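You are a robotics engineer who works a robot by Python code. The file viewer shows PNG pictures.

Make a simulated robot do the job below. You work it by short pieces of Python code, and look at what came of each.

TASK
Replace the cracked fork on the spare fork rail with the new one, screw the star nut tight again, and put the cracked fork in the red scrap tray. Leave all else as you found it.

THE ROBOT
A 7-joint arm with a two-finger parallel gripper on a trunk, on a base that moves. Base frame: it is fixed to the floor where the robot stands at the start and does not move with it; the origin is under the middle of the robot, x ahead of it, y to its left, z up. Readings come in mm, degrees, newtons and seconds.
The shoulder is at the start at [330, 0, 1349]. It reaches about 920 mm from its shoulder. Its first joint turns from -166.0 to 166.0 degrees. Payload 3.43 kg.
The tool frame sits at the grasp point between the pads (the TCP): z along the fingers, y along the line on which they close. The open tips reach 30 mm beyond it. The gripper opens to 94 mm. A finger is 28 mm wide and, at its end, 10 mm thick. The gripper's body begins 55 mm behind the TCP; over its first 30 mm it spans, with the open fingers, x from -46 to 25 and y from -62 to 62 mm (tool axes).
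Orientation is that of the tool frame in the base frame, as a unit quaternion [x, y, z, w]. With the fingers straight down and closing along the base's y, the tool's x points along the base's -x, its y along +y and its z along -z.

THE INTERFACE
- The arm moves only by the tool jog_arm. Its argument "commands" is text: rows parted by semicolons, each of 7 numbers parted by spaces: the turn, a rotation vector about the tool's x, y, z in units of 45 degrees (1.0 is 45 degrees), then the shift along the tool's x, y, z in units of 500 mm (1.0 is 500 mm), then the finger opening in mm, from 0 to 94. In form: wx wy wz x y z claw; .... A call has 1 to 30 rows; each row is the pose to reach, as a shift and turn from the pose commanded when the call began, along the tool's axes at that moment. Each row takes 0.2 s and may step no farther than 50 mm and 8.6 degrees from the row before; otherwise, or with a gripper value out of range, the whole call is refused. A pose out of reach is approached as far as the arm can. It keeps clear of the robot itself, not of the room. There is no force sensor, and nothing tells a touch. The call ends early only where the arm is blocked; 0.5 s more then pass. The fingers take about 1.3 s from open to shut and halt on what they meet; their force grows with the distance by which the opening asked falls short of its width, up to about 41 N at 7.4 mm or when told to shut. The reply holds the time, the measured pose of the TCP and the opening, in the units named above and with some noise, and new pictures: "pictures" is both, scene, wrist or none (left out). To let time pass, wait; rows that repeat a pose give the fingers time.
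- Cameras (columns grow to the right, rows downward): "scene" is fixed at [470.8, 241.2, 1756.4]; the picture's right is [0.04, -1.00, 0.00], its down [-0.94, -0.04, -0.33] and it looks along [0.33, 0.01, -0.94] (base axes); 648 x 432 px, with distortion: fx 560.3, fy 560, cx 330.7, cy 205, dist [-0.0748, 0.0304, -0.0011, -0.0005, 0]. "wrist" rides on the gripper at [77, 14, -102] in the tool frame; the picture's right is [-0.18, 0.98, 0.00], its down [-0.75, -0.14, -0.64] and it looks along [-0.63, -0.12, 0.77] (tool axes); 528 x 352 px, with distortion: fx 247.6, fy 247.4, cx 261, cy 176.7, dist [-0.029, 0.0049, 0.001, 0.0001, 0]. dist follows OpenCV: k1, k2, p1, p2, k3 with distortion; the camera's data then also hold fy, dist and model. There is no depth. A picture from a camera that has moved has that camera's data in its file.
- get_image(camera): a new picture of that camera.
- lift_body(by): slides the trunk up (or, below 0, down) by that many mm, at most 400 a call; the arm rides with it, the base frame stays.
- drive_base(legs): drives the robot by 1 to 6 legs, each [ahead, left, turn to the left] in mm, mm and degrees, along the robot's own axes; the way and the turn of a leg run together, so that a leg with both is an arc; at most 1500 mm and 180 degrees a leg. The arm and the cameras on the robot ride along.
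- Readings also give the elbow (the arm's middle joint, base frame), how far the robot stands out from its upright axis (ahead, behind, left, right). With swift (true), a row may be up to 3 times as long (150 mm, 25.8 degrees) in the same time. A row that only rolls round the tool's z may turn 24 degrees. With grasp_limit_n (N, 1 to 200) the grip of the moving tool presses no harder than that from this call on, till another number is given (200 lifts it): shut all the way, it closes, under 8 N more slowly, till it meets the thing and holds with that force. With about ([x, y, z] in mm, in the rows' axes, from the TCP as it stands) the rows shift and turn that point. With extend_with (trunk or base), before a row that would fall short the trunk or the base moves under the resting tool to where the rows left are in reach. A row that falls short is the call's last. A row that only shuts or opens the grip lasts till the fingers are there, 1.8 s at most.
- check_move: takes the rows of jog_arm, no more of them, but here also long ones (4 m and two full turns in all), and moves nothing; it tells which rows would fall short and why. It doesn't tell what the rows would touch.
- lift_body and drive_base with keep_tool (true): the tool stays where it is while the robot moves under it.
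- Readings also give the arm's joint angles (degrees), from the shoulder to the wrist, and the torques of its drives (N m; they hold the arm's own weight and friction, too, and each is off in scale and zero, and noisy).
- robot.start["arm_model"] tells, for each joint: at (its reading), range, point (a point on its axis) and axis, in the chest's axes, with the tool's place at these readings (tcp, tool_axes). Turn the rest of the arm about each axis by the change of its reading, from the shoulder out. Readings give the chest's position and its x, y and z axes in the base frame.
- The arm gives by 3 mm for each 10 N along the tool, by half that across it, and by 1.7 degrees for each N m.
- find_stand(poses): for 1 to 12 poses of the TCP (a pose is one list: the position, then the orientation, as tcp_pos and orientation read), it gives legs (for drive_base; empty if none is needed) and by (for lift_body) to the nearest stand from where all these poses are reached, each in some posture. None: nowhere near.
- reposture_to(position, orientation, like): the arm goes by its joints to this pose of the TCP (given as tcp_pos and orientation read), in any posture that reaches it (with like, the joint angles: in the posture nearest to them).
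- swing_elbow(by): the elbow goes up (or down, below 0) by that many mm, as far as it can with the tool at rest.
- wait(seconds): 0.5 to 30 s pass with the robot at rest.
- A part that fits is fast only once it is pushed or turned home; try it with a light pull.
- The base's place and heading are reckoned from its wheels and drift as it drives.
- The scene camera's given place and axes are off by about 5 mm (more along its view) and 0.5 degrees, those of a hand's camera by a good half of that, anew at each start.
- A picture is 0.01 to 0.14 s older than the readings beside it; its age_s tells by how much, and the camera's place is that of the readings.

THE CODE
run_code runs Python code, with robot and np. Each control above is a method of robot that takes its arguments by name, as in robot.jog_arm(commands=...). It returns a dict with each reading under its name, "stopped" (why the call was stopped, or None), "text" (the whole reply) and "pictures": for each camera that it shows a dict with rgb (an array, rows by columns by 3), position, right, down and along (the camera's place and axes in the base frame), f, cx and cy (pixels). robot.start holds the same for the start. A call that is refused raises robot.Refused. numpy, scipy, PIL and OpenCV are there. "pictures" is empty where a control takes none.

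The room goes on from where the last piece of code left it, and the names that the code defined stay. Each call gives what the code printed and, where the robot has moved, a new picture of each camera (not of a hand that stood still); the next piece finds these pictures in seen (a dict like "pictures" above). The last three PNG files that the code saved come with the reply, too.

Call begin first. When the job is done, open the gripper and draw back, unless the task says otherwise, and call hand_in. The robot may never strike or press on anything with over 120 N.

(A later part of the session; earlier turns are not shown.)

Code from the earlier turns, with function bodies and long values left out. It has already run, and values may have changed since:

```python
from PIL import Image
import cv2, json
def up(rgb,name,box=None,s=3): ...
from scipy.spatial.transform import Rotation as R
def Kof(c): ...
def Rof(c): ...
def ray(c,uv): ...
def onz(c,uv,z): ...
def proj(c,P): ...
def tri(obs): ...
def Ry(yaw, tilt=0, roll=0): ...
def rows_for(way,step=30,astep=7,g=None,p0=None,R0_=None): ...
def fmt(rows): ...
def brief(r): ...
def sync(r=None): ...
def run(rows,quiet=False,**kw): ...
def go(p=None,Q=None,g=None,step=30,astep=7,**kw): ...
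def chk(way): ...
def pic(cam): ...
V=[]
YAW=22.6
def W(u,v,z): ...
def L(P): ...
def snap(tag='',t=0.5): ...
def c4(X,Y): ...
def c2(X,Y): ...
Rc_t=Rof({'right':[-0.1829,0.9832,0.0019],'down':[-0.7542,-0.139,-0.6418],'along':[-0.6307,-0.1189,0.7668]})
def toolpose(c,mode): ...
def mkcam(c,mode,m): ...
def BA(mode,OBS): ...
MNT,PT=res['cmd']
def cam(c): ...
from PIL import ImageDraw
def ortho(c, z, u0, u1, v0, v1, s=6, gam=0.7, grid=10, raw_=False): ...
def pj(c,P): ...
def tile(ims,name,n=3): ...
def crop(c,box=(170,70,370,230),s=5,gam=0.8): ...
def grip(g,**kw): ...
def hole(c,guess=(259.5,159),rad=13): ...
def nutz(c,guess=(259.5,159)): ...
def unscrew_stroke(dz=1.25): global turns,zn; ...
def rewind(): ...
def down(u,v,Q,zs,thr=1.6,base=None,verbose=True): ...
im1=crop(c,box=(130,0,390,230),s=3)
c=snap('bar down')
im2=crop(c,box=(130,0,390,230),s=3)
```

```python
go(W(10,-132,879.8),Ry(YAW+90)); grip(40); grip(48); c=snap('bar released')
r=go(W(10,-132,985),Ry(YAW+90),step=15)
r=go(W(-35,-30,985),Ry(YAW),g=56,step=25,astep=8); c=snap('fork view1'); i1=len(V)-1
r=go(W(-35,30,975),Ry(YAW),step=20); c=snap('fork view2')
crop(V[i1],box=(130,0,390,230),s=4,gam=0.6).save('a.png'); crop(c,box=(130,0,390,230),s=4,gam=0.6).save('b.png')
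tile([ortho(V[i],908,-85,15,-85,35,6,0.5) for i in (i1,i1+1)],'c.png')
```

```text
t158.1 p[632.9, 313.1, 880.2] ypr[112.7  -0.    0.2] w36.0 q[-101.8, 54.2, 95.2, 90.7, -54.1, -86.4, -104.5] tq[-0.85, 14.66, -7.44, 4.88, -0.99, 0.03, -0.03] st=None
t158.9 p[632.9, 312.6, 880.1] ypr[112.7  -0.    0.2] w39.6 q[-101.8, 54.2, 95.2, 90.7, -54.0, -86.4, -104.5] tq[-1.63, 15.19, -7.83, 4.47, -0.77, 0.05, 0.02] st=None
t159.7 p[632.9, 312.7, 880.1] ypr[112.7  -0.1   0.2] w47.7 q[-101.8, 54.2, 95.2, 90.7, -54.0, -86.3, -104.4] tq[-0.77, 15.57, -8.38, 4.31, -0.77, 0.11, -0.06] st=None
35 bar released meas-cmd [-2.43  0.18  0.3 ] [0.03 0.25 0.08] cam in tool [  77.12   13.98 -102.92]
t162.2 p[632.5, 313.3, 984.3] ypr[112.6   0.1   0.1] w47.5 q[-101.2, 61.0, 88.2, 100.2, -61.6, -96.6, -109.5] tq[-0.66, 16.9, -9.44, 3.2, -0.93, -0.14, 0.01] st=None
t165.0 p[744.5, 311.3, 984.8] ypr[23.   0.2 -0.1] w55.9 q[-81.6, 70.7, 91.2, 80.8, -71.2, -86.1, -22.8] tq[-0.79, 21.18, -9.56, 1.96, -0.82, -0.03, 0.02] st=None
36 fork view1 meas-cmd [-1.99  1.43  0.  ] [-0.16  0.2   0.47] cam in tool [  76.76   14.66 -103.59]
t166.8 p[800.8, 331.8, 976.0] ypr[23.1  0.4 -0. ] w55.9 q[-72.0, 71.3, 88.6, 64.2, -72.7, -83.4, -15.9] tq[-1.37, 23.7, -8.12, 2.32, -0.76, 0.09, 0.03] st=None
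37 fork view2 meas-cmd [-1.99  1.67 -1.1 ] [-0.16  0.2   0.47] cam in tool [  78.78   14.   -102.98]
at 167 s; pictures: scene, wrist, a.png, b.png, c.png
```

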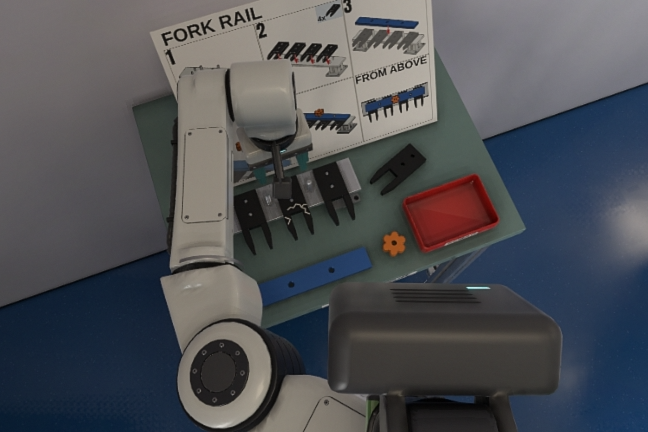

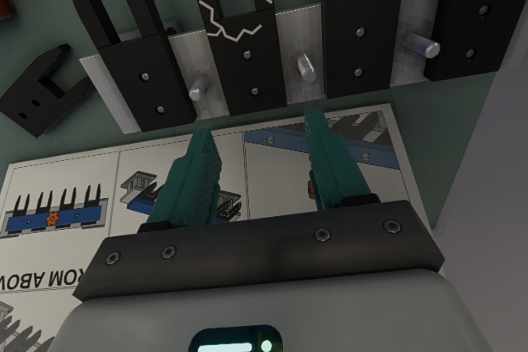

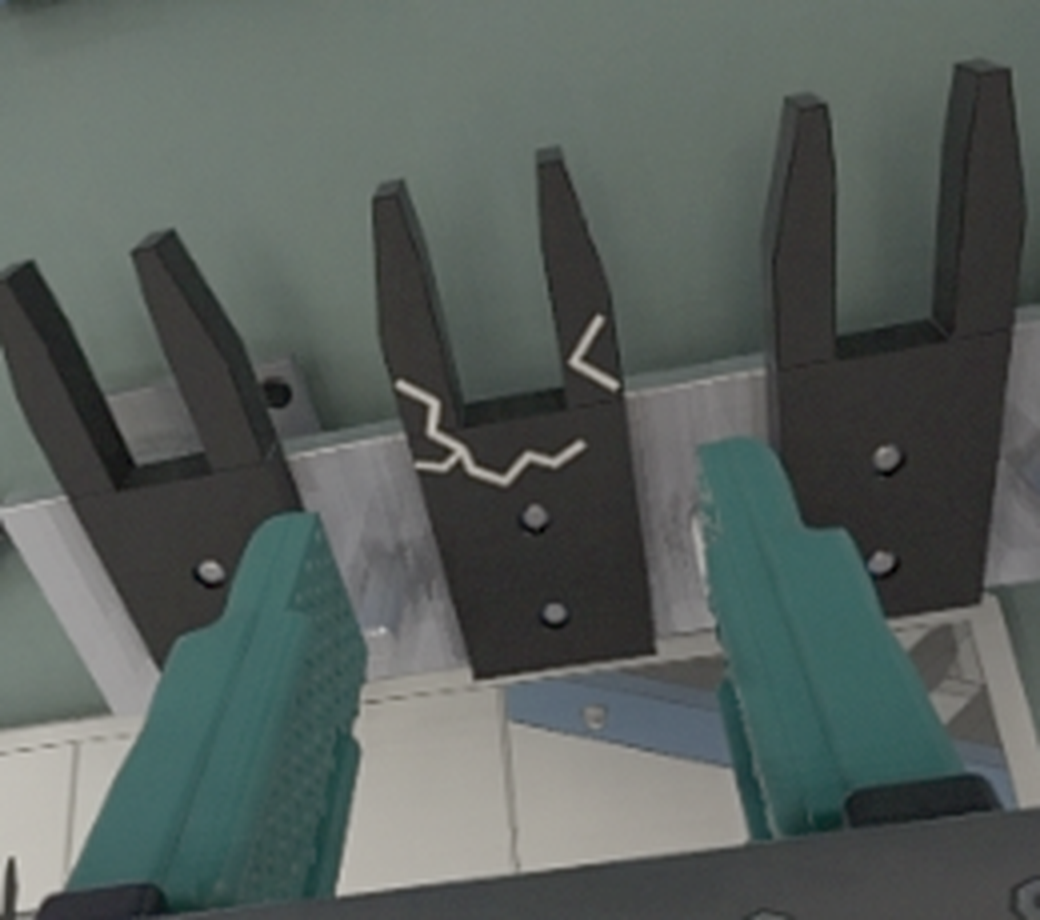

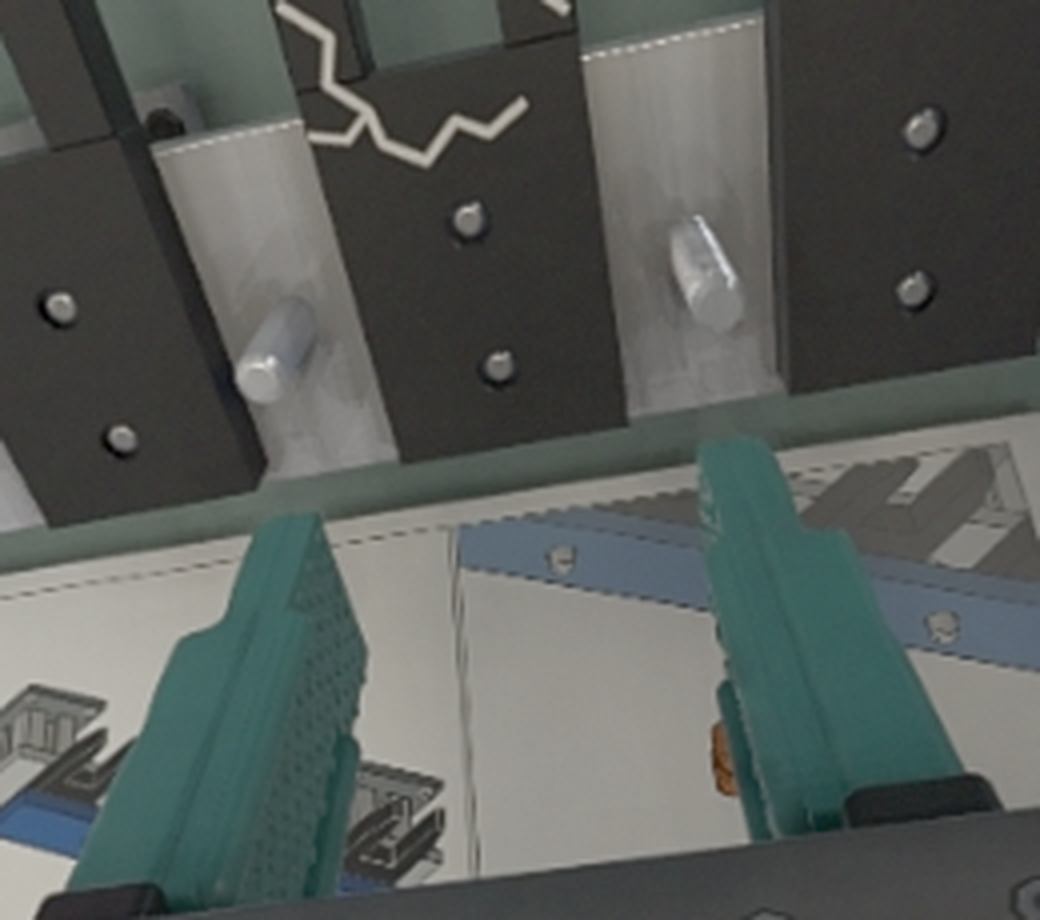

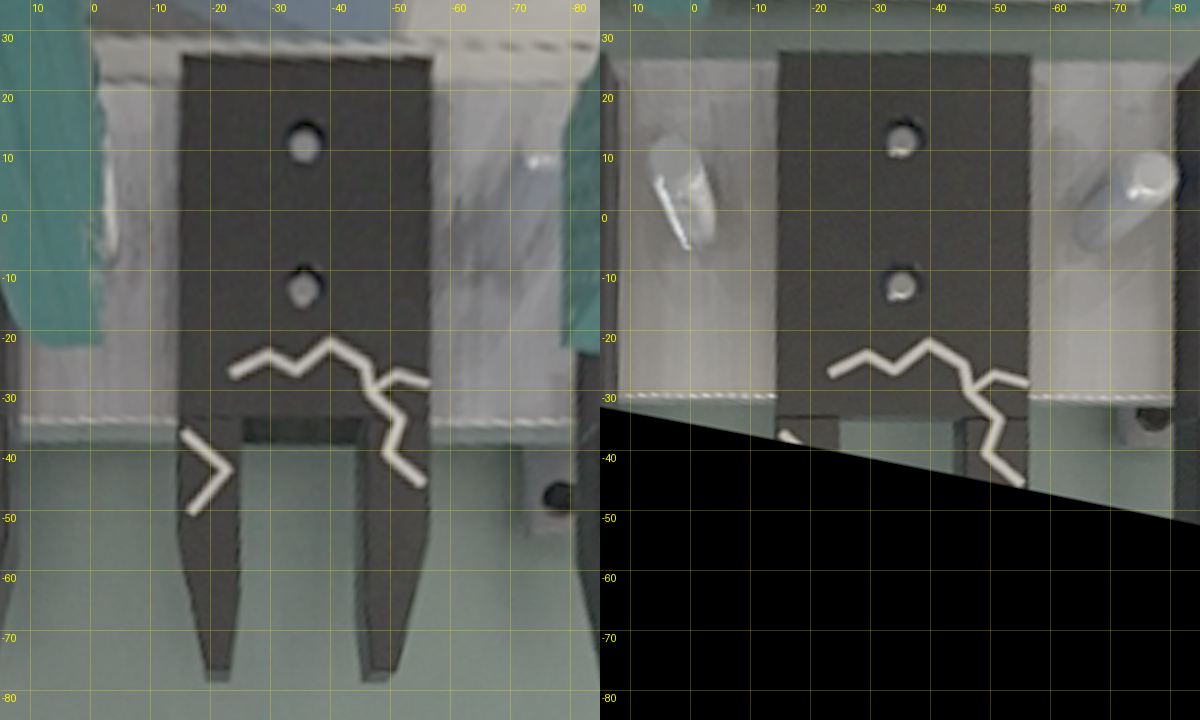

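```python
r=go(W(-35.4,-25,975),Ry(YAW),g=54,step=20)
r=go(W(-35.4,-25,950),Ry(YAW),step=8); c=snap('fork pre'); im1=crop(c,box=(150,20,370,230),s=4,gam=0.6)
o=down(-35.4,-25,Ry(YAW),[944,940,936,934,932.5])
c=snap('fork open'); im2=crop(c,box=(150,20,370,230),s=4,gam=0.6); tile([im1,im2],'a.png')
```

```text
t168.6 p[749.9, 311.4, 975.8] ypr[22.5 -0.1 -0. ] w53.5 q[-80.8, 70.4, 91.9, 79.2, -71.0, -84.6, -22.1] tq[-0.76, 20.86, -9.7, 1.54, -0.91, -0.11, 0.03] st=None
t169.9 p[749.2, 313.1, 948.2] ypr[22.4  0.   0. ] w53.5 q[-80.4, 68.2, 92.7, 77.1, -69.2, -82.8, -21.0] tq[-1.1, 20.82, -9.7, 2.25, -0.81, 0.0, 0.09] st=None
38 fork pre meas-cmd [-2.26  1.68 -1.6 ] [-0.09 -0.13 -0.  ] cam in tool [  77.03   12.6  -104.65]
z 944 read 943.3 err [ 1.1  -1.67 -0.7 ] tq [-1.1, 20.47, -9.25, 2.26, -0.86, -0.07, 0.02] w 53.5
z 940 read 939.9 err [ 1.41 -1.11 -0.1 ] tq [-0.4, 20.35, -8.78, 2.43, -0.83, 0.0, 0.04] w 53.5
z 936 read 934.8 err [ 0.09 -1.33 -1.2 ] tq [-0.39, 20.59, -9.16, 2.36, -0.76, 0.04, -0.04] w 53.5
z 934 read 933.7 err [ 0.19 -0.53 -0.3 ] tq [-0.81, 20.7, -9.23, 2.43, -0.82, 0.05, 0.02] w 53.5
z 932.5 read 932.1 err [ 1.65 -0.9  -0.4 ] tq [-0.67, 20.81, -9.03, 2.32, -0.77, 0.02, -0.03] w 53.5
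39 fork open meas-cmd [-1.46  1.18 -0.4 ] [ 0.02 -0.11 -0.11] cam in tool [  76.65   13.26 -102.16]
at 174 s; pictures: scene, wrist, a.png
```

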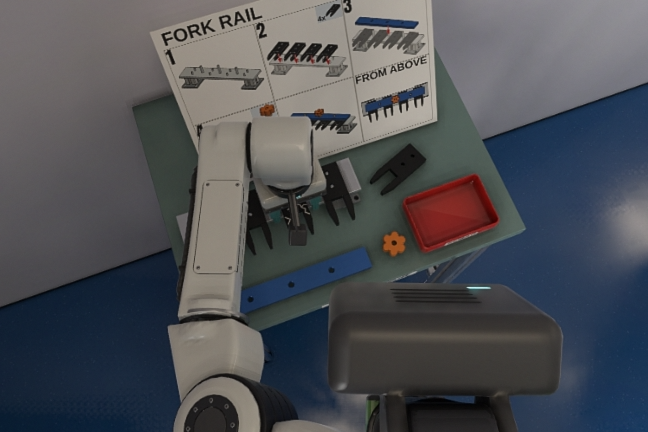

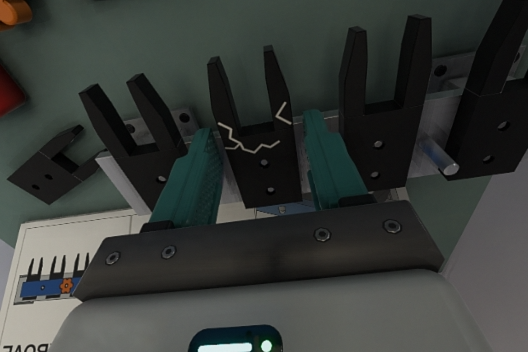

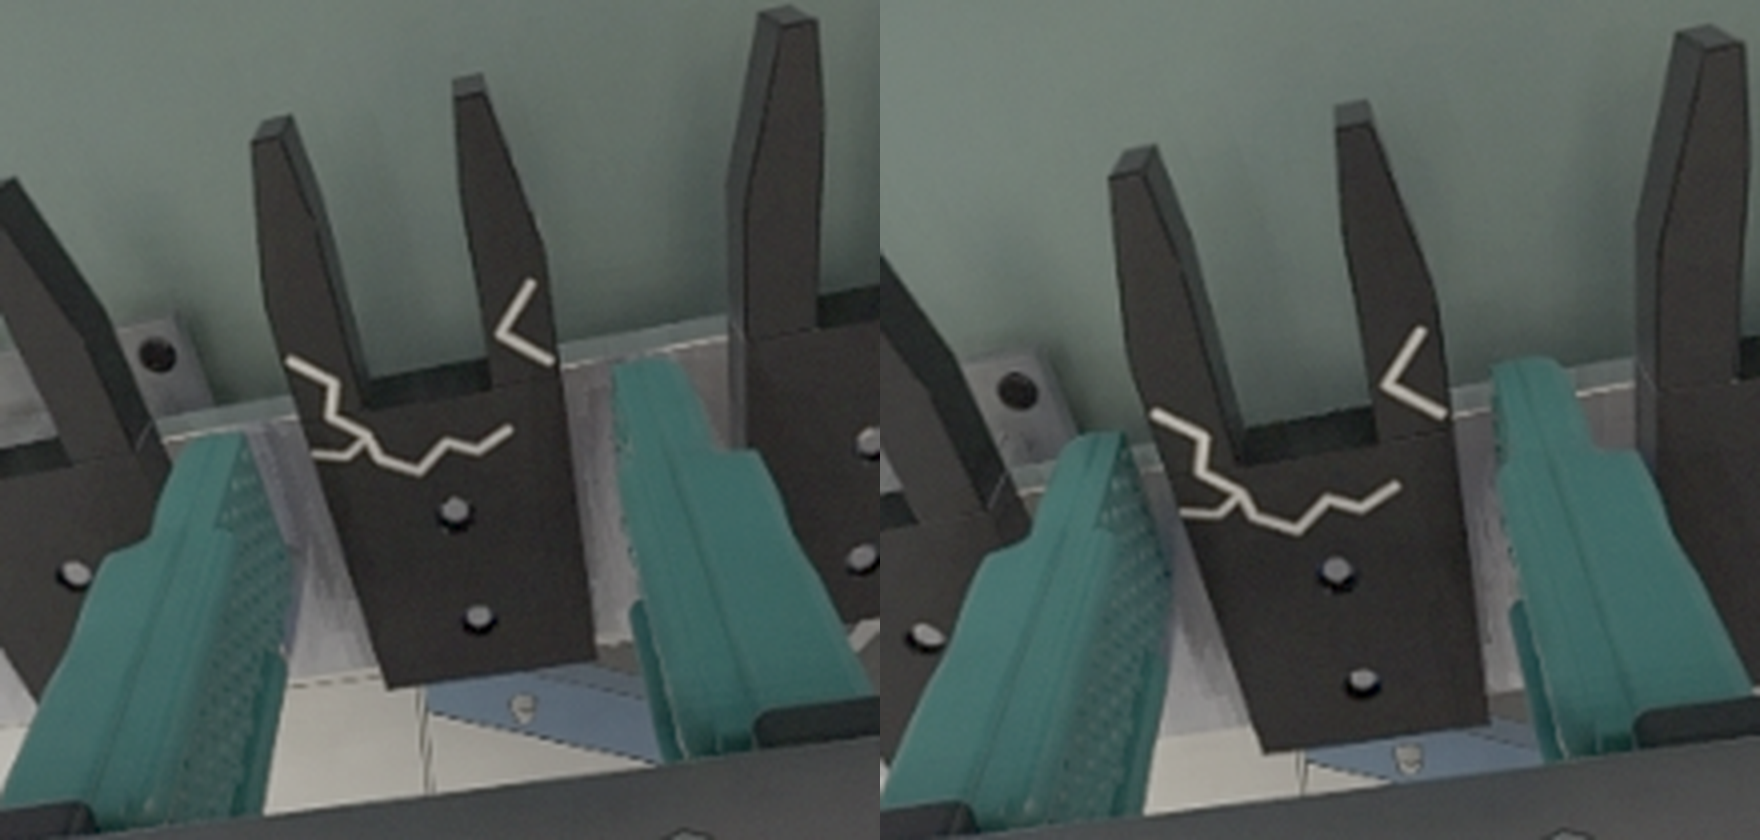

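```python
r=grip(0); c=snap('cfork closed'); iF0=len(V)-1; im1=crop(c,box=(150,20,370,230),s=4,gam=0.6)
REF={}
for z in (935,938,941,944,947,952):
    r=go(W(-35.4,-25,z),Ry(YAW),step=2); 
    c=snap('cfork %d'%z); REF[z]=len(V)-1
    if r['tcp_pos'][2]<z-3.5: print('stuck'); break
im2=crop(c,box=(150,20,370,230),s=4,gam=0.6); tile([im1,im2],'a.png')
```

```text
t175.6 p[749.9, 313.4, 931.6] ypr[22.5 -0.1 -0. ] w41.3 q[-80.1, 66.7, 93.1, 75.3, -68.0, -81.4, -20.0] tq[-1.08, 20.5, -8.86, 2.77, -0.79, -0.03, -0.05] st=None
40 cfork closed meas-cmd [-1.76  1.68 -0.9 ] [ 0.09  0.13 -0.11] cam in tool [  76.92   13.51 -101.85]
t176.8 p[750.4, 313.6, 934.7] ypr[22.5  0.1  0.1] w41.3 q[-80.1, 66.8, 93.0, 75.5, -68.1, -81.7, -20.1] tq[-0.71, 21.12, -9.76, 3.05, -1.0, -0.13, 0.01] st=None
41 cfork 935 meas-cmd [-1.16  1.88 -0.2 ] [ 0.09  0.13 -0.11] cam in tool [  79.12   14.2  -101.84]
t178.0 p[748.6, 312.9, 937.0] ypr[22.4  0.1  0.1] w41.3 q[-80.3, 67.0, 92.9, 76.0, -68.2, -81.9, -20.3] tq[-1.5, 20.79, -9.24, 2.42, -0.93, -0.18, 0.05] st=None
42 cfork 938 meas-cmd [-2.96  1.18 -1.1 ] [ 0.09  0.13 -0.23] cam in tool [  76.33   13.54 -102.35]
t179.3 p[749.2, 313.8, 940.2] ypr[22.6  0.   0. ] w41.3 q[-80.3, 67.2, 92.7, 76.1, -68.3, -82.3, -20.3] tq[-0.49, 21.12, -10.08, 2.86, -0.91, -0.1, -0.01] st=None
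43 cfork 941 meas-cmd [-2.26  2.08 -0.8 ] [ 0.  0. -0.] cam in tool [  76.15   14.04 -102.2 ]
t180.7 p[748.8, 313.3, 943.4] ypr[22.4  0.1  0.1] w41.3 q[-80.4, 68.2, 93.6, 76.5, -69.4, -81.7, -20.8] tq[-0.98, 20.47, -9.37, 2.68, -0.92, -0.04, -0.01] st=None
44 cfork 944 meas-cmd [-2.86  1.48 -0.8 ] [-0.02  0.11 -0.23] cam in tool [  76.44   14.23 -102.44]
t182.0 p[749.4, 313.3, 947.4] ypr[22.6  0.   0. ] w41.3 q[-80.4, 68.4, 93.4, 76.7, -69.6, -82.1, -20.9] tq[-0.58, 21.18, -9.7, 2.68, -0.98, -0.05, -0.07] st=None
45 cfork 947 meas-cmd [-2.16  1.48  0.3 ] [ 0.    0.   -0.11] cam in tool [  77.45   13.44 -101.7 ]
t183.4 p[749.6, 312.3, 950.8] ypr[22.5  0.   0. ] w41.3 q[-80.4, 68.7, 93.1, 77.1, -69.8, -82.5, -21.1] tq[-1.06, 20.96, -9.62, 2.06, -0.96, -0.05, 0.14] st=None
46 cfork 952 meas-cmd [-1.96  0.58 -1.3 ] [ 0.    0.   -0.11] cam in tool [  76.63   14.62 -104.3 ]
at 184 s; pictures: scene, wrist, a.png
```

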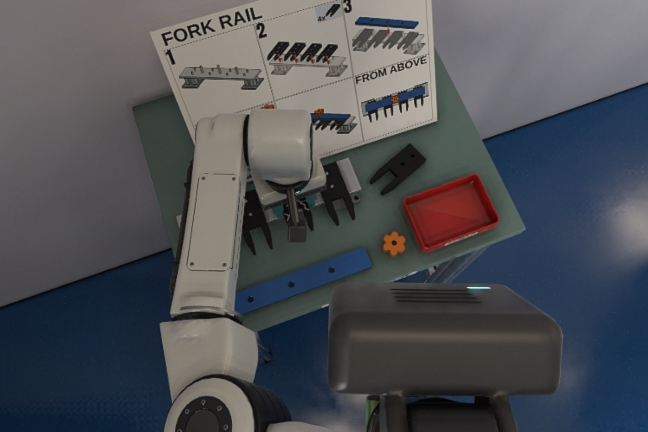

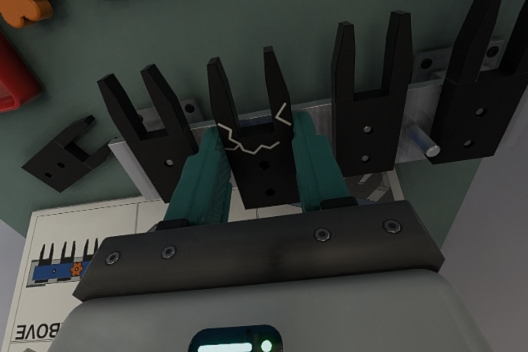

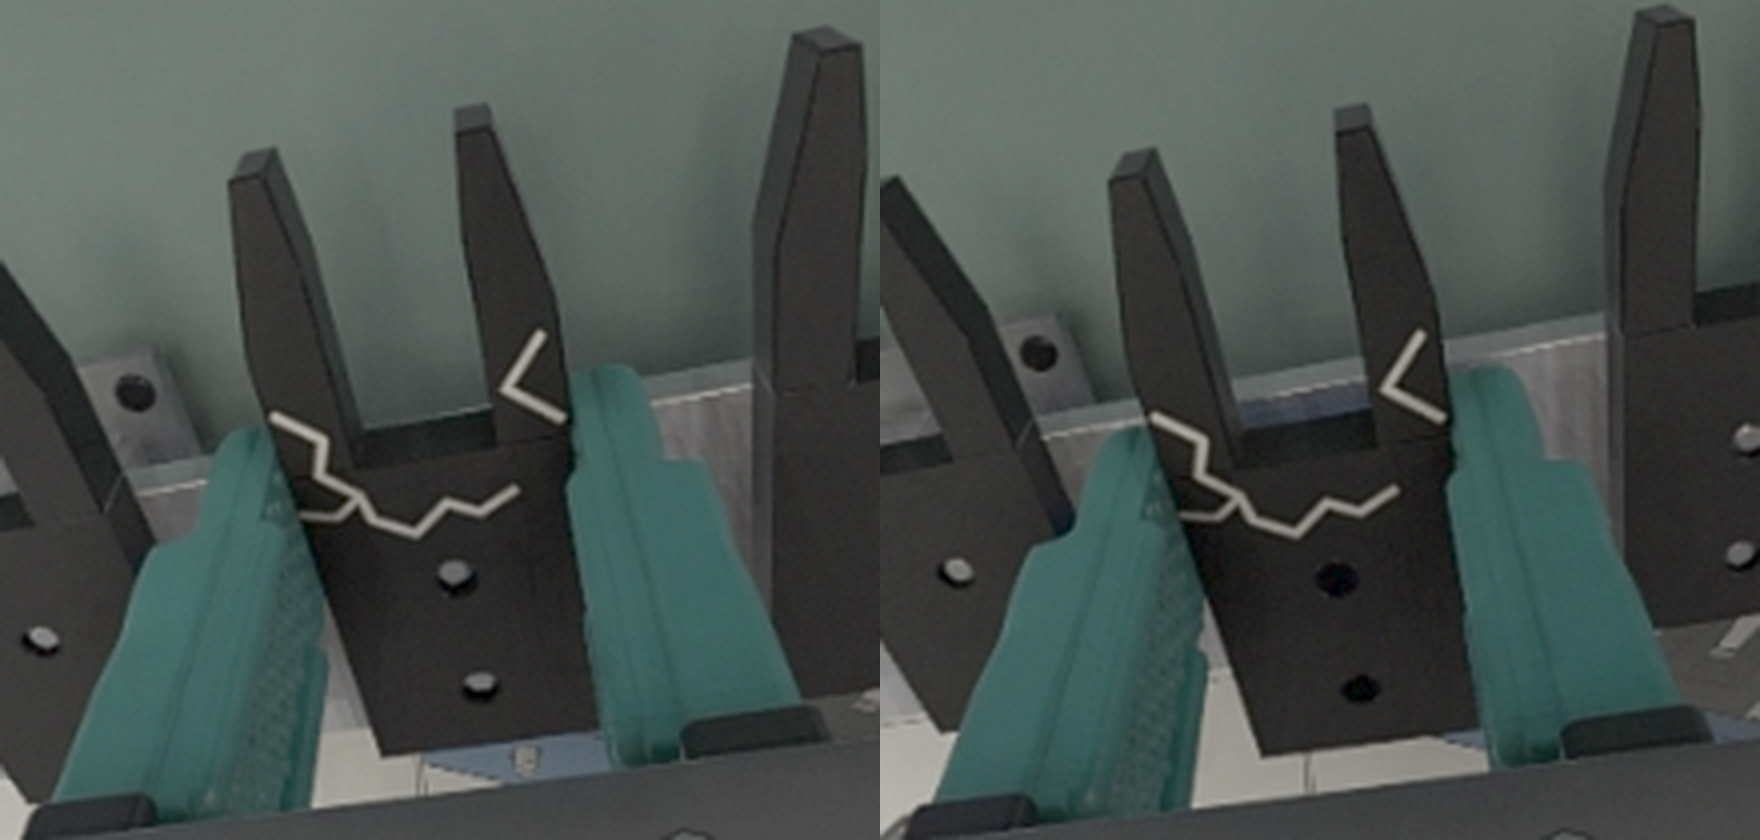

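```python
r=go(W(-35.4,-25,1000),Ry(YAW),step=15)
r=go(W(-35.4,-75,1000),Ry(YAW),step=20); c=snap('pins view'); crop(c,box=(130,20,390,230),s=4,gam=0.6).save('a.png')
r=go(W(-285,-110,1000),Ry(YAW+90),step=25,astep=8); c=snap('over tray')
tile([ortho(V[i],z,-380,-190,-190,-40,3.3,grid=20) for z in (848,882) for i in (0,-1)],'b.png',2)
```

```text
t185.1 p[748.9, 312.4, 1000.6] ypr[22.5  0.  -0.1] w41.3 q[-81.2, 71.9, 90.1, 81.0, -72.1, -87.1, -22.7] tq[-0.84, 21.21, -9.58, 2.14, -0.95, -0.1, 0.01] st=None
t186.4 p[704.6, 293.2, 998.9] ypr[22.5  0.  -0.1] w41.3 q[-88.1, 71.7, 93.0, 92.2, -71.6, -87.9, -27.4] tq[-0.5, 19.77, -9.99, 1.85, -1.0, -0.14, 0.07] st=None
47 pins view meas-cmd [-0.6   0.79 -0.9 ] [-0.02  0.11 -0.23] cam in tool [  78.44   14.62 -103.34]
t189.7 p[766.8, 50.2, 998.8] ypr[112.7  -0.1  -0.3] w41.3 q[-61.1, 55.6, 80.5, 101.3, -56.8, -104.1, -145.7] tq[-1.13, 15.99, -8.48, 4.03, -0.95, 0.13, 0.01] st=None
48 over tray meas-cmd [-2.41  1.47 -1.3 ] [ 0.22 -0.29 -0.01] cam in tool [  78.44   13.99 -103.72]
at 190 s; pictures: scene, wrist, a.png, b.png
```

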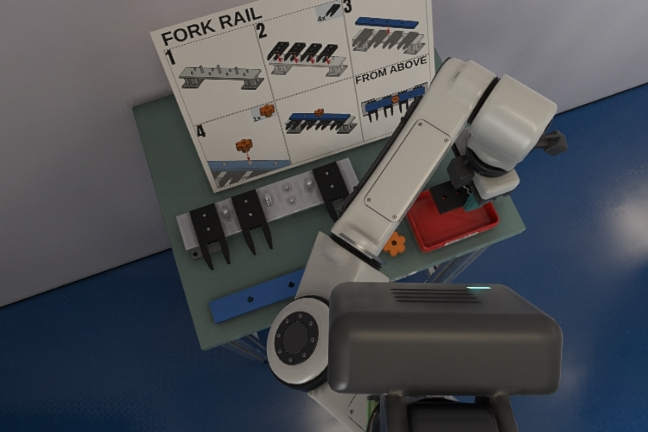

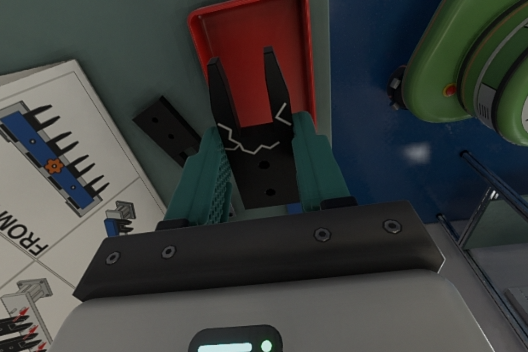

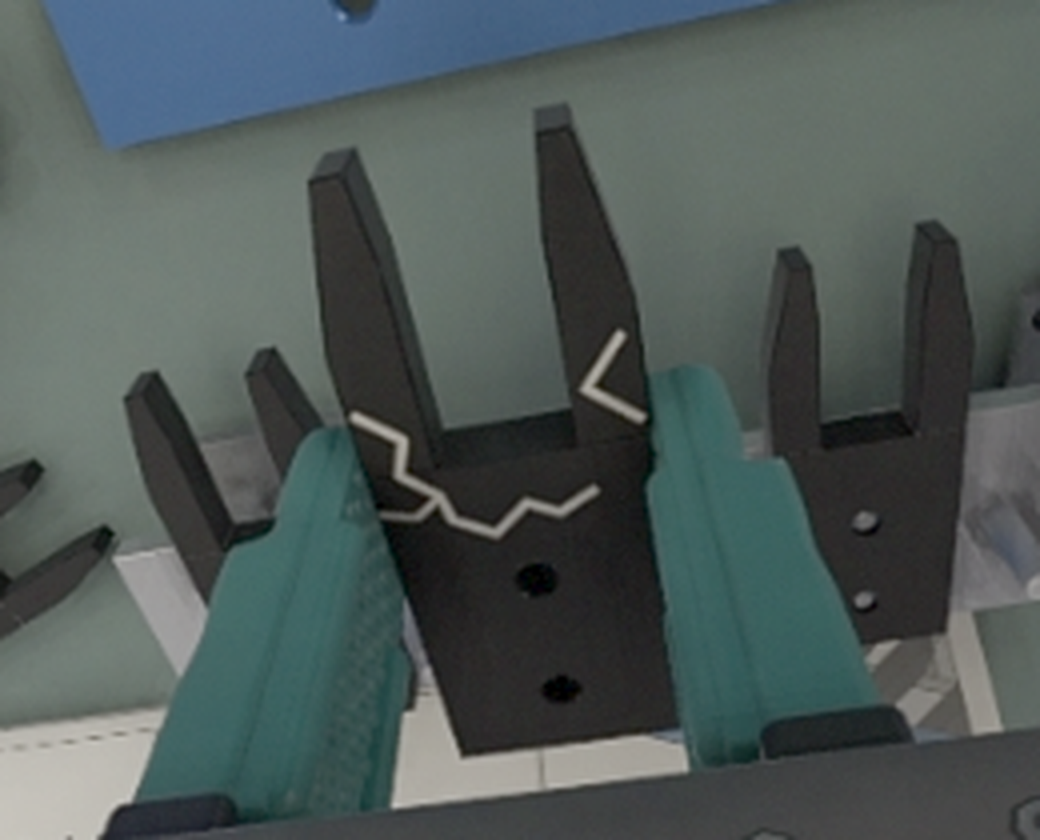

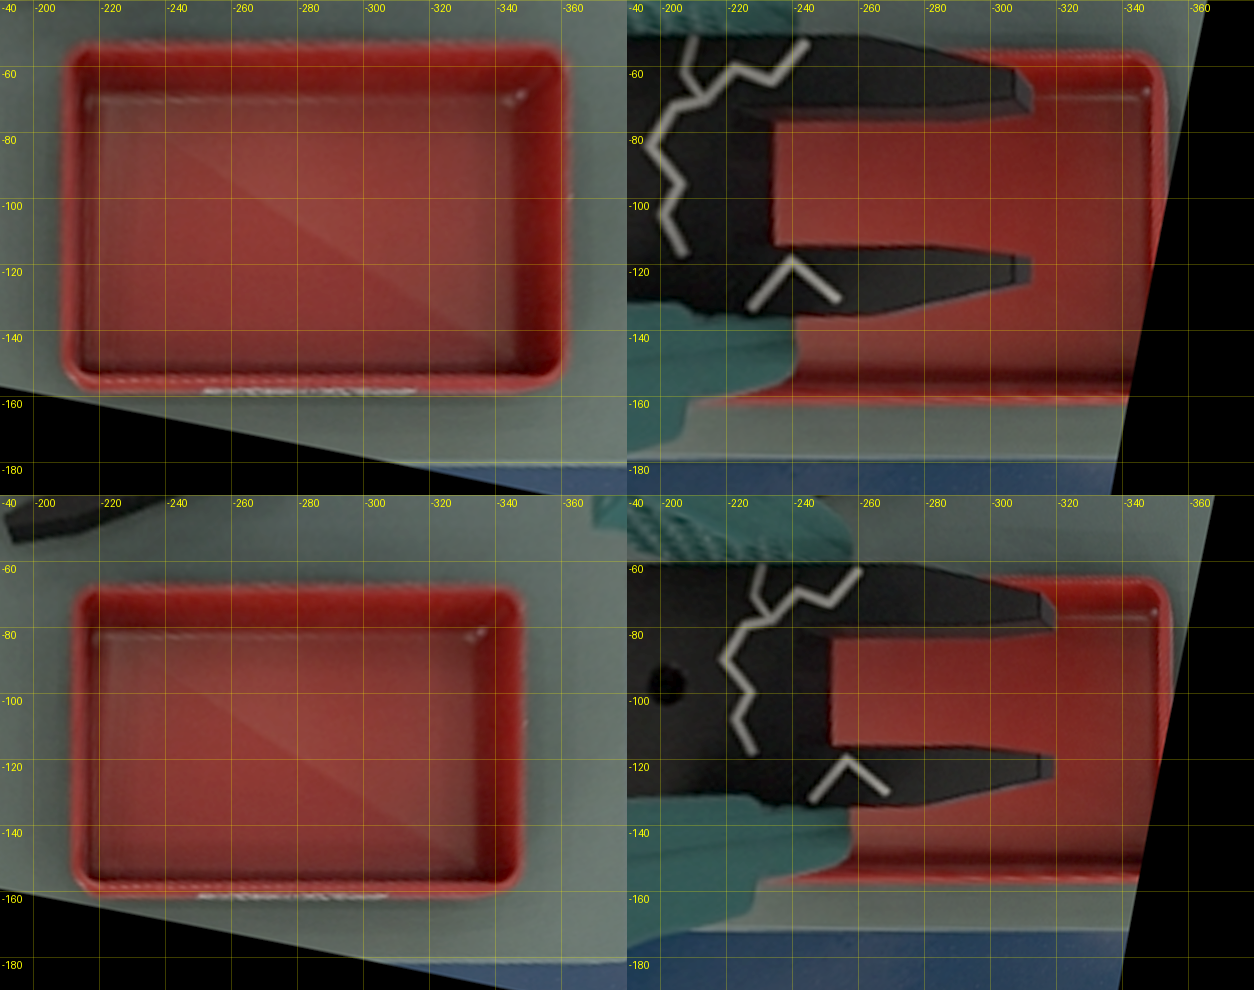

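```python
r=go(W(-282,-111,920),Ry(YAW+90),step=15); c=snap('tray pre'); im1=crop(c,box=(130,0,390,230),s=3)
r=go(W(-282,-111,896),Ry(YAW+90),step=6)
o=down(-282,-111,Ry(YAW+90),np.arange(892,877,-1.5),thr=1.8)
c=snap('tray down'); tile([im1,crop(c,box=(130,0,390,230),s=3)],'a.png')
```

```text
t191.8 p[764.7, 51.3, 919.7] ypr[112.7   0.   -0.2] w41.3 q[-63.6, 50.0, 86.4, 95.5, -50.1, -96.2, -141.0] tq[-1.2, 15.63, -7.92, 5.18, -0.83, 0.07, -0.04] st=None
49 tray pre meas-cmd [-2.13  0.09  0.  ] [ 0.03 -0.16  0.08] cam in tool [  76.79   14.23 -102.  ]
t193.4 p[765.1, 50.7, 894.5] ypr[112.6  -0.1  -0.1] w41.3 q[-63.7, 49.0, 88.1, 93.0, -48.9, -93.3, -139.9] tq[-1.57, 15.8, -8.14, 5.69, -0.84, 0.09, 0.03] st=None
z 892.0 read 890.9 err [ 1.32 -1.11 -1.1 ] tq [-0.54, 15.09, -8.04, 4.65, -0.87, 0.03, 0.05] w 41.3
z 890.5 read 891.2 err [ 1.43 -1.39  0.7 ] tq [-0.81, 15.76, -7.53, 4.59, -0.82, 0.04, 0.07] w 41.3
contact
50 tray down meas-cmd [-1.73  0.79  0.7 ] [ 0.03 -0.16  0.08] cam in tool [  77.06   14.89 -102.5 ]
at 195 s; pictures: scene, wrist, a.png
```

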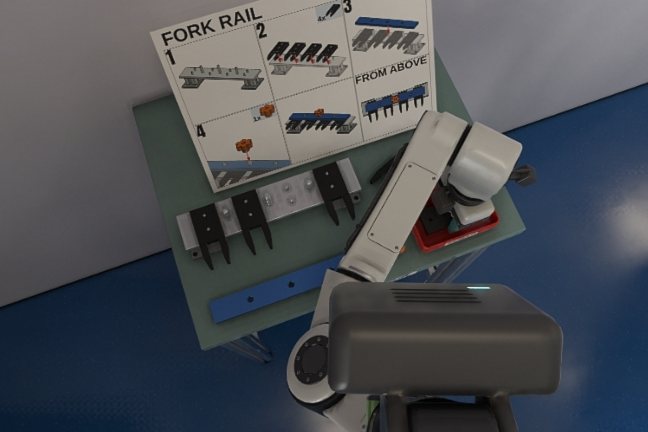

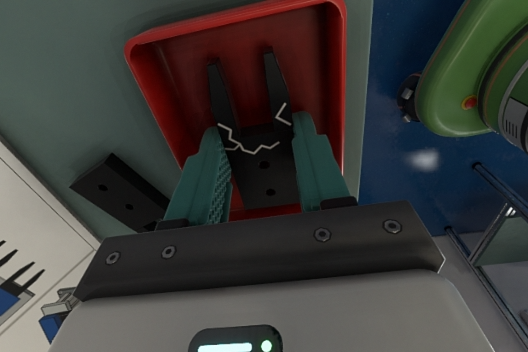

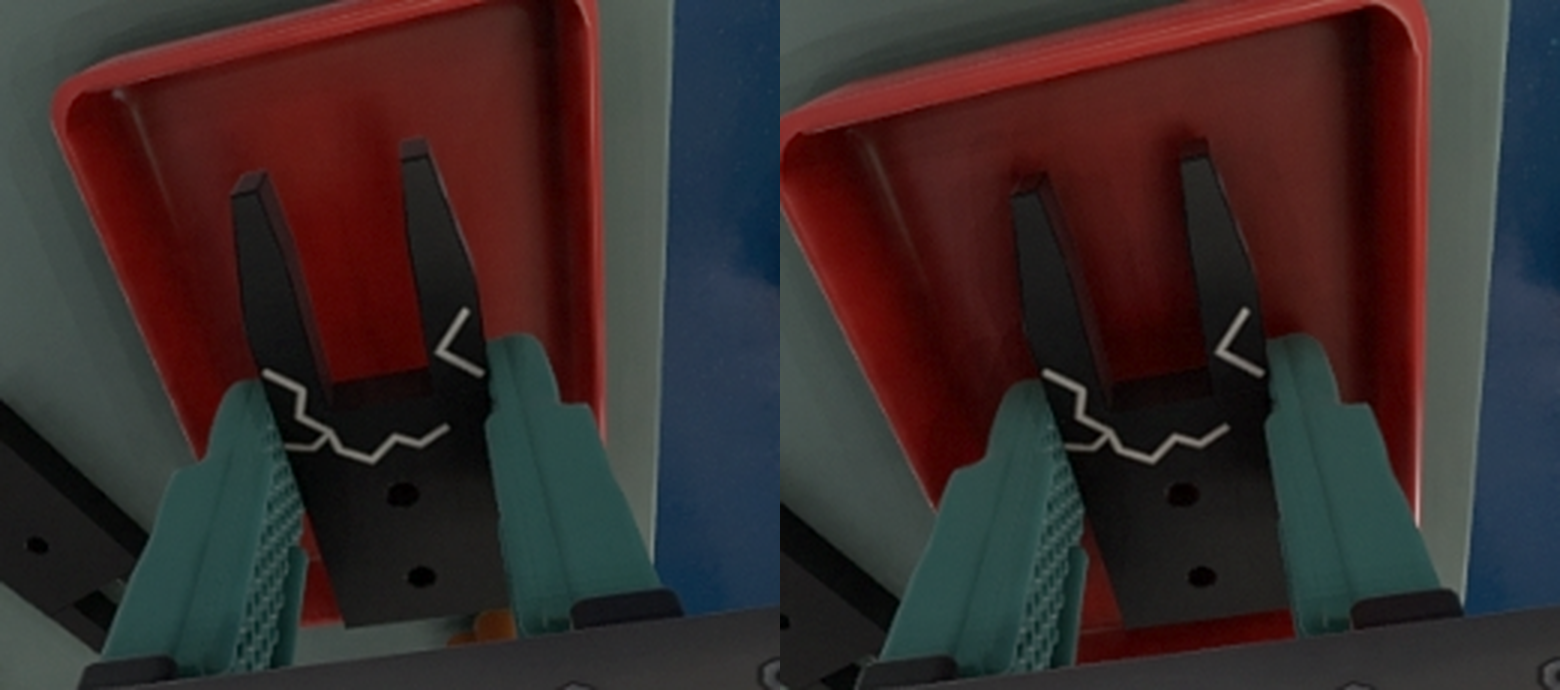

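```python
o=down(-282,-111,Ry(YAW+90),np.arange(889,877,-1.5),thr=1.8,base=0)
c=snap('tray down'); crop(c,box=(130,0,390,230),s=3).save('a.png')
```

```text
z 889.0 read 886.7 err [ 1.26 -0.7  -2.3 ] tq [-0.96, 14.71, -7.7, 5.09, -0.77, 0.07, -0.02] w 41.3
z 887.5 read 887.7 err [ 1.3 -0.8  0.2] tq [-0.21, 15.17, -7.71, 4.36, -0.88, 0.06, -0.01] w 41.3
z 886.0 read 885.9 err [ 1.47 -2.78 -0.1 ] tq [-0.19, 15.02, -7.88, 4.73, -0.88, -0.06, 0.07] w 41.3
z 884.5 read 885.9 err [ 1.43 -2.69  1.4 ] tq [-0.53, 13.85, -6.79, 4.32, -0.55, 0.09, -0.05] w 41.3
z 883.0 read 885.9 err [ 1.43 -2.69  2.9 ] tq [0.56, 12.91, -6.55, 3.29, -0.37, 0.53, 0.0] w 41.3
contact
51 tray down meas-cmd [-2.93  0.29  2.9 ] [ 0.1  -0.06  0.15] cam in tool [  77.76   13.5  -102.31]
at 198 s; pictures: scene, wrist, a.png
```

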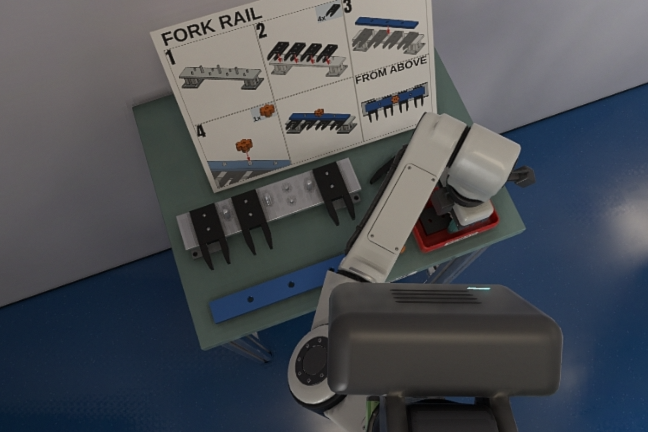

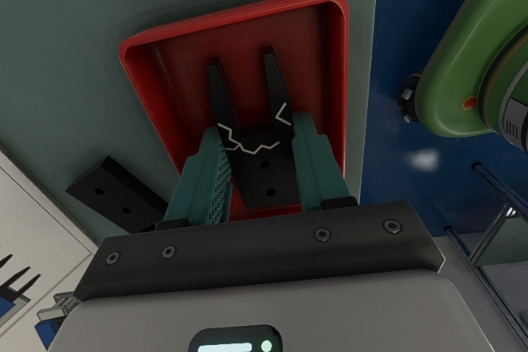

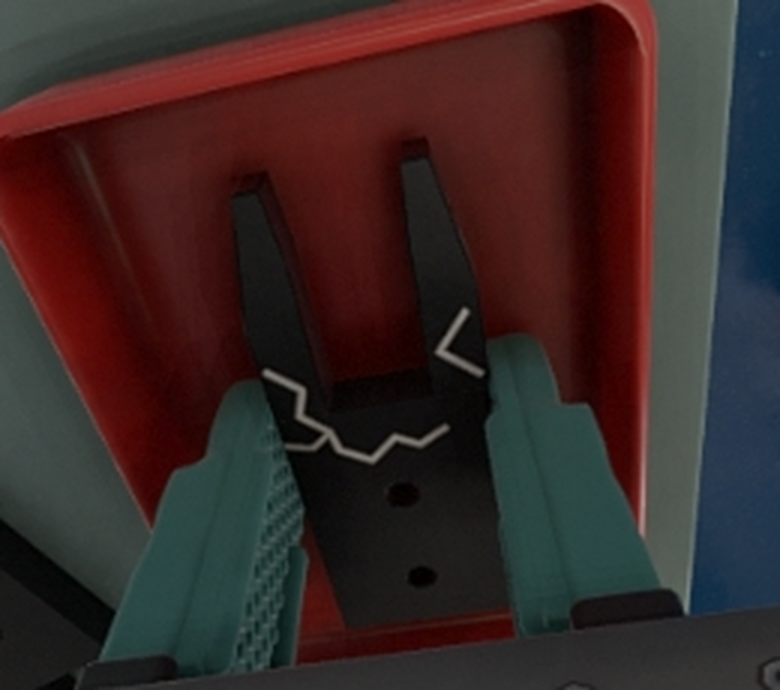

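```python
go(W(-282,-111,886),Ry(YAW+90)); grip(47); 
r=go(W(-282,-111,920),Ry(YAW+90),step=8)
r=go(W(-282,-111,985),Ry(YAW+90),step=20); c=snap('tray done'); im1=crop(c,box=(130,0,390,230),s=3)
r=go(W(-250,-40,985),Ry(YAW),g=56,astep=8)
r=go(W(-230.6,-5.7,985),Ry(YAW-68.9),astep=8)
r=go(W(-230.6,-5.7,915),Ry(YAW-68.9),step=15); c=snap('new pre'); tile([im1,crop(c,box=(130,0,390,230),s=3,gam=0.6)],'a.png')
ortho(c,859,-300,-160,-60,50,8,0.5).save('b.png')
```

```text
t198.7 p[764.0, 51.2, 885.9] ypr[112.6   0.    0. ] w41.3 q[-63.8, 48.1, 88.4, 91.9, -48.1, -92.5, -139.2] tq[-0.71, 14.69, -7.77, 5.07, -0.66, 0.06, -0.03] st=None
t199.5 p[764.2, 51.5, 885.6] ypr[112.7  -0.1  -0.1] w47.1 q[-63.8, 48.1, 88.4, 91.9, -48.0, -92.4, -139.2] tq[-1.08, 15.21, -7.1, 5.04, -0.88, 0.06, -0.06] st=None
t200.9 p[766.2, 52.0, 920.1] ypr[112.7   0.   -0.2] w47.1 q[-63.4, 50.3, 86.4, 95.3, -50.5, -96.1, -141.1] tq[-1.11, 15.62, -8.45, 4.51, -0.93, -0.02, 0.01] st=None
t202.1 p[765.5, 51.9, 984.6] ypr[112.7   0.   -0.2] w47.1 q[-62.0, 54.8, 82.1, 100.5, -55.9, -102.4, -144.8] tq[-0.7, 15.83, -7.77, 3.81, -0.72, 0.01, 0.02] st=None
52 tray done meas-cmd [-1.43  0.89 -0.9 ] [ 0.1  -0.06  0.15] cam in tool [  77.86   15.06 -103.31]
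t205.5 p[819.2, 107.9, 985.0] ypr[22.5  0.2  0. ] w56.3 q[-59.6, 68.0, 89.4, 85.4, -68.0, -88.9, -48.4] tq[-0.42, 19.27, -9.41, 2.29, -0.76, 0.04, -0.08] st=None
t207.7 p[843.4, 139.9, 984.3] ypr[-46.3   0.4  -0. ] w56.3 q[-58.0, 73.6, 94.0, 77.3, -74.8, -83.0, 25.4] tq[-0.63, 21.37, -9.38, 2.05, -0.88, -0.03, -0.09] st=None
t209.2 p[842.1, 139.8, 914.4] ypr[-46.1   0.3   0. ] w56.3 q[-56.6, 68.5, 97.3, 71.3, -71.5, -77.0, 27.8] tq[-0.16, 21.09, -8.5, 1.82, -0.69, 0.05, 0.06] st=None
53 new pre meas-cmd [-2.19  0.77 -0.8 ] [0.2  0.17 0.25] cam in tool [  77.04   14.82 -102.85]
at 210 s; pictures: scene, wrist, a.png, b.png
```

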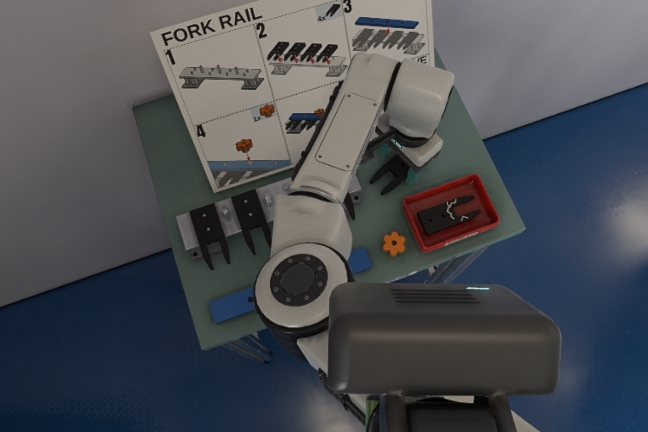

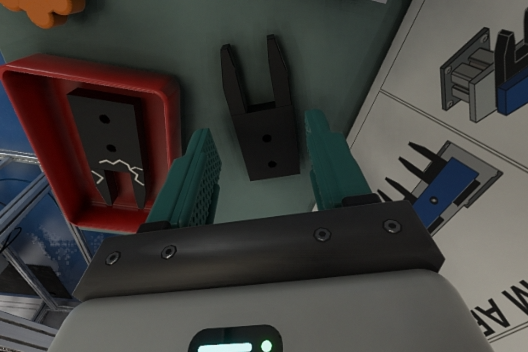

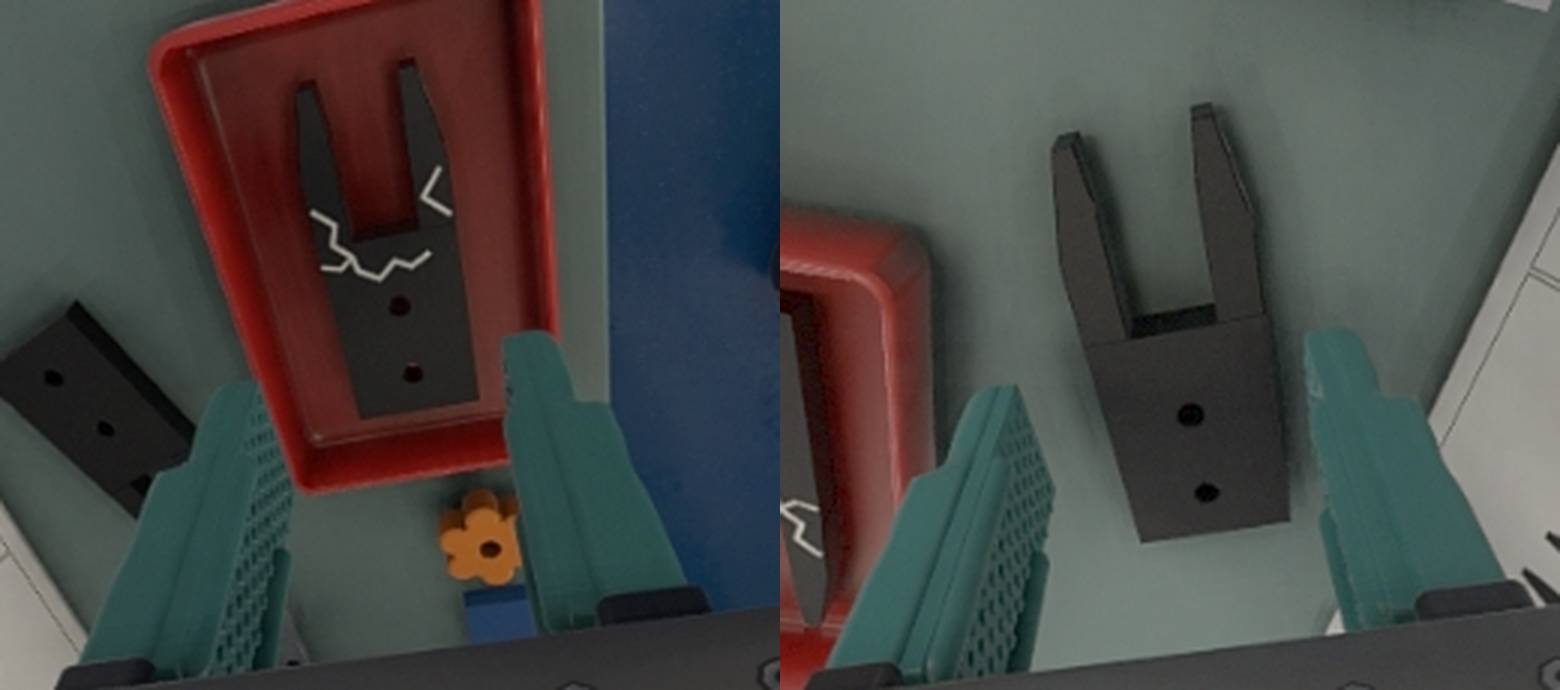

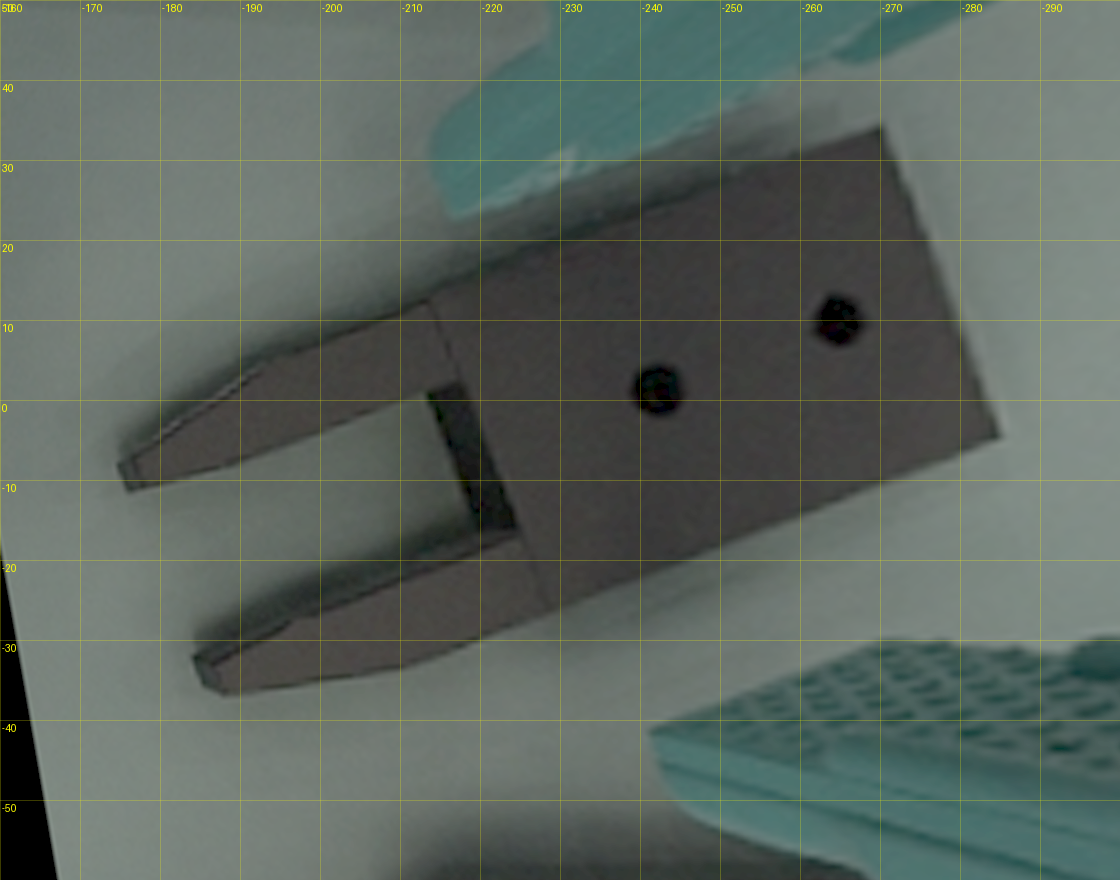

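```python
QN=Ry(YAW-68.9)
r=go(W(-230.1,-3.4,895),QN,g=54,step=8)
o=down(-230.1,-3.4,QN,[890,886,884,882.5],thr=2,base=0)
c=snap('new open')
def toolcam(c):
    d=dict(c); Rc=R.from_rotvec(np.radians(MNT[3:6])).as_matrix()@Rc_t
    d['position']=np.array([77.5,14.3,-102.3])+MNT[:3]; d['right'],d['down'],d['along']=Rc.T; return d
TC=toolcam(V[1])
def ortho_tool(c,z,x0,x1,y0,y1,s=8,gam=0.5,grid=10):
    ys=y0+(np.arange(int((y1-y0)*s))+.5)/s; xs=x1-(np.arange(int((x1-x0)*s))+.5)/s
    Y,X=np.meshgrid(ys,xs); P=np.stack([X,Y,np.full_like(X,z)],-1)
    uv=pj(TC,P.reshape(-1,3)).reshape(*X.shape,2).astype(np.float32)
    im=cv2.remap(c['rgb'],uv[...,0],uv[...,1],cv2.INTER_CUBIC)
    im=Image.fromarray((255*(im/255.)**gam).astype(np.uint8)); d=ImageDraw.Draw(im,'RGBA')
    if grid:
        for y in range(int(np.ceil(y0/grid))*grid,int(y1)+1,grid):
            d.line([((y-y0)*s,0),((y-y0)*s,im.height)],fill=(255,255,0,60)); d.text(((y-y0)*s+2,2),str(y),fill=(255,255,0,255))
        for x in range(int(np.ceil(x0/grid))*grid,int(x1)+1,grid):
            d.line([(0,(x1-x)*s),(im.width,(x1-x)*s)],fill=(255,255,0,60)); d.text((2,(x1-x)*s+2),str(x),fill=(255,255,0,255))
    return im
tile([ortho_tool(V[i],24,-60,65,-30,30) for i in (39,REF[952],-1)],'a.png')
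```

```text
t211.2 p[844.5, 141.3, 894.2] ypr[-46.1   0.    0. ] w54.4 q[-55.8, 66.7, 97.4, 68.4, -70.3, -75.1, 29.4] tq[-0.96, 20.99, -8.68, 2.26, -0.8, -0.04, 0.01] st=None
z 890 read 890.2 err [ 0.59 -2.38  0.2 ] tq [-0.5, 21.15, -8.61, 2.16, -0.78, 0.04, 0.07] w 54.4
z 886 read 884.8 err [ 0.66 -1.27 -1.2 ] tq [-0.88, 20.94, -8.35, 2.39, -0.68, 0.06, 0.08] w 54.4
z 884 read 883.5 err [ 0.46 -1.57 -0.5 ] tq [-0.38, 20.83, -8.69, 1.74, -0.71, 0.04, 0.07] w 54.4
z 882.5 read 882.7 err [ 1.11 -1.3   0.2 ] tq [-0.44, 20.64, -9.05, 1.97, -0.88, 0.05, 0.04] w 54.4
54 new open meas-cmd [-1.63  0.32  0.3 ] [0.   0.   0.25] cam in tool [  76.84   13.65 -100.7 ]
at 214 s; pictures: scene, wrist, a.png
```

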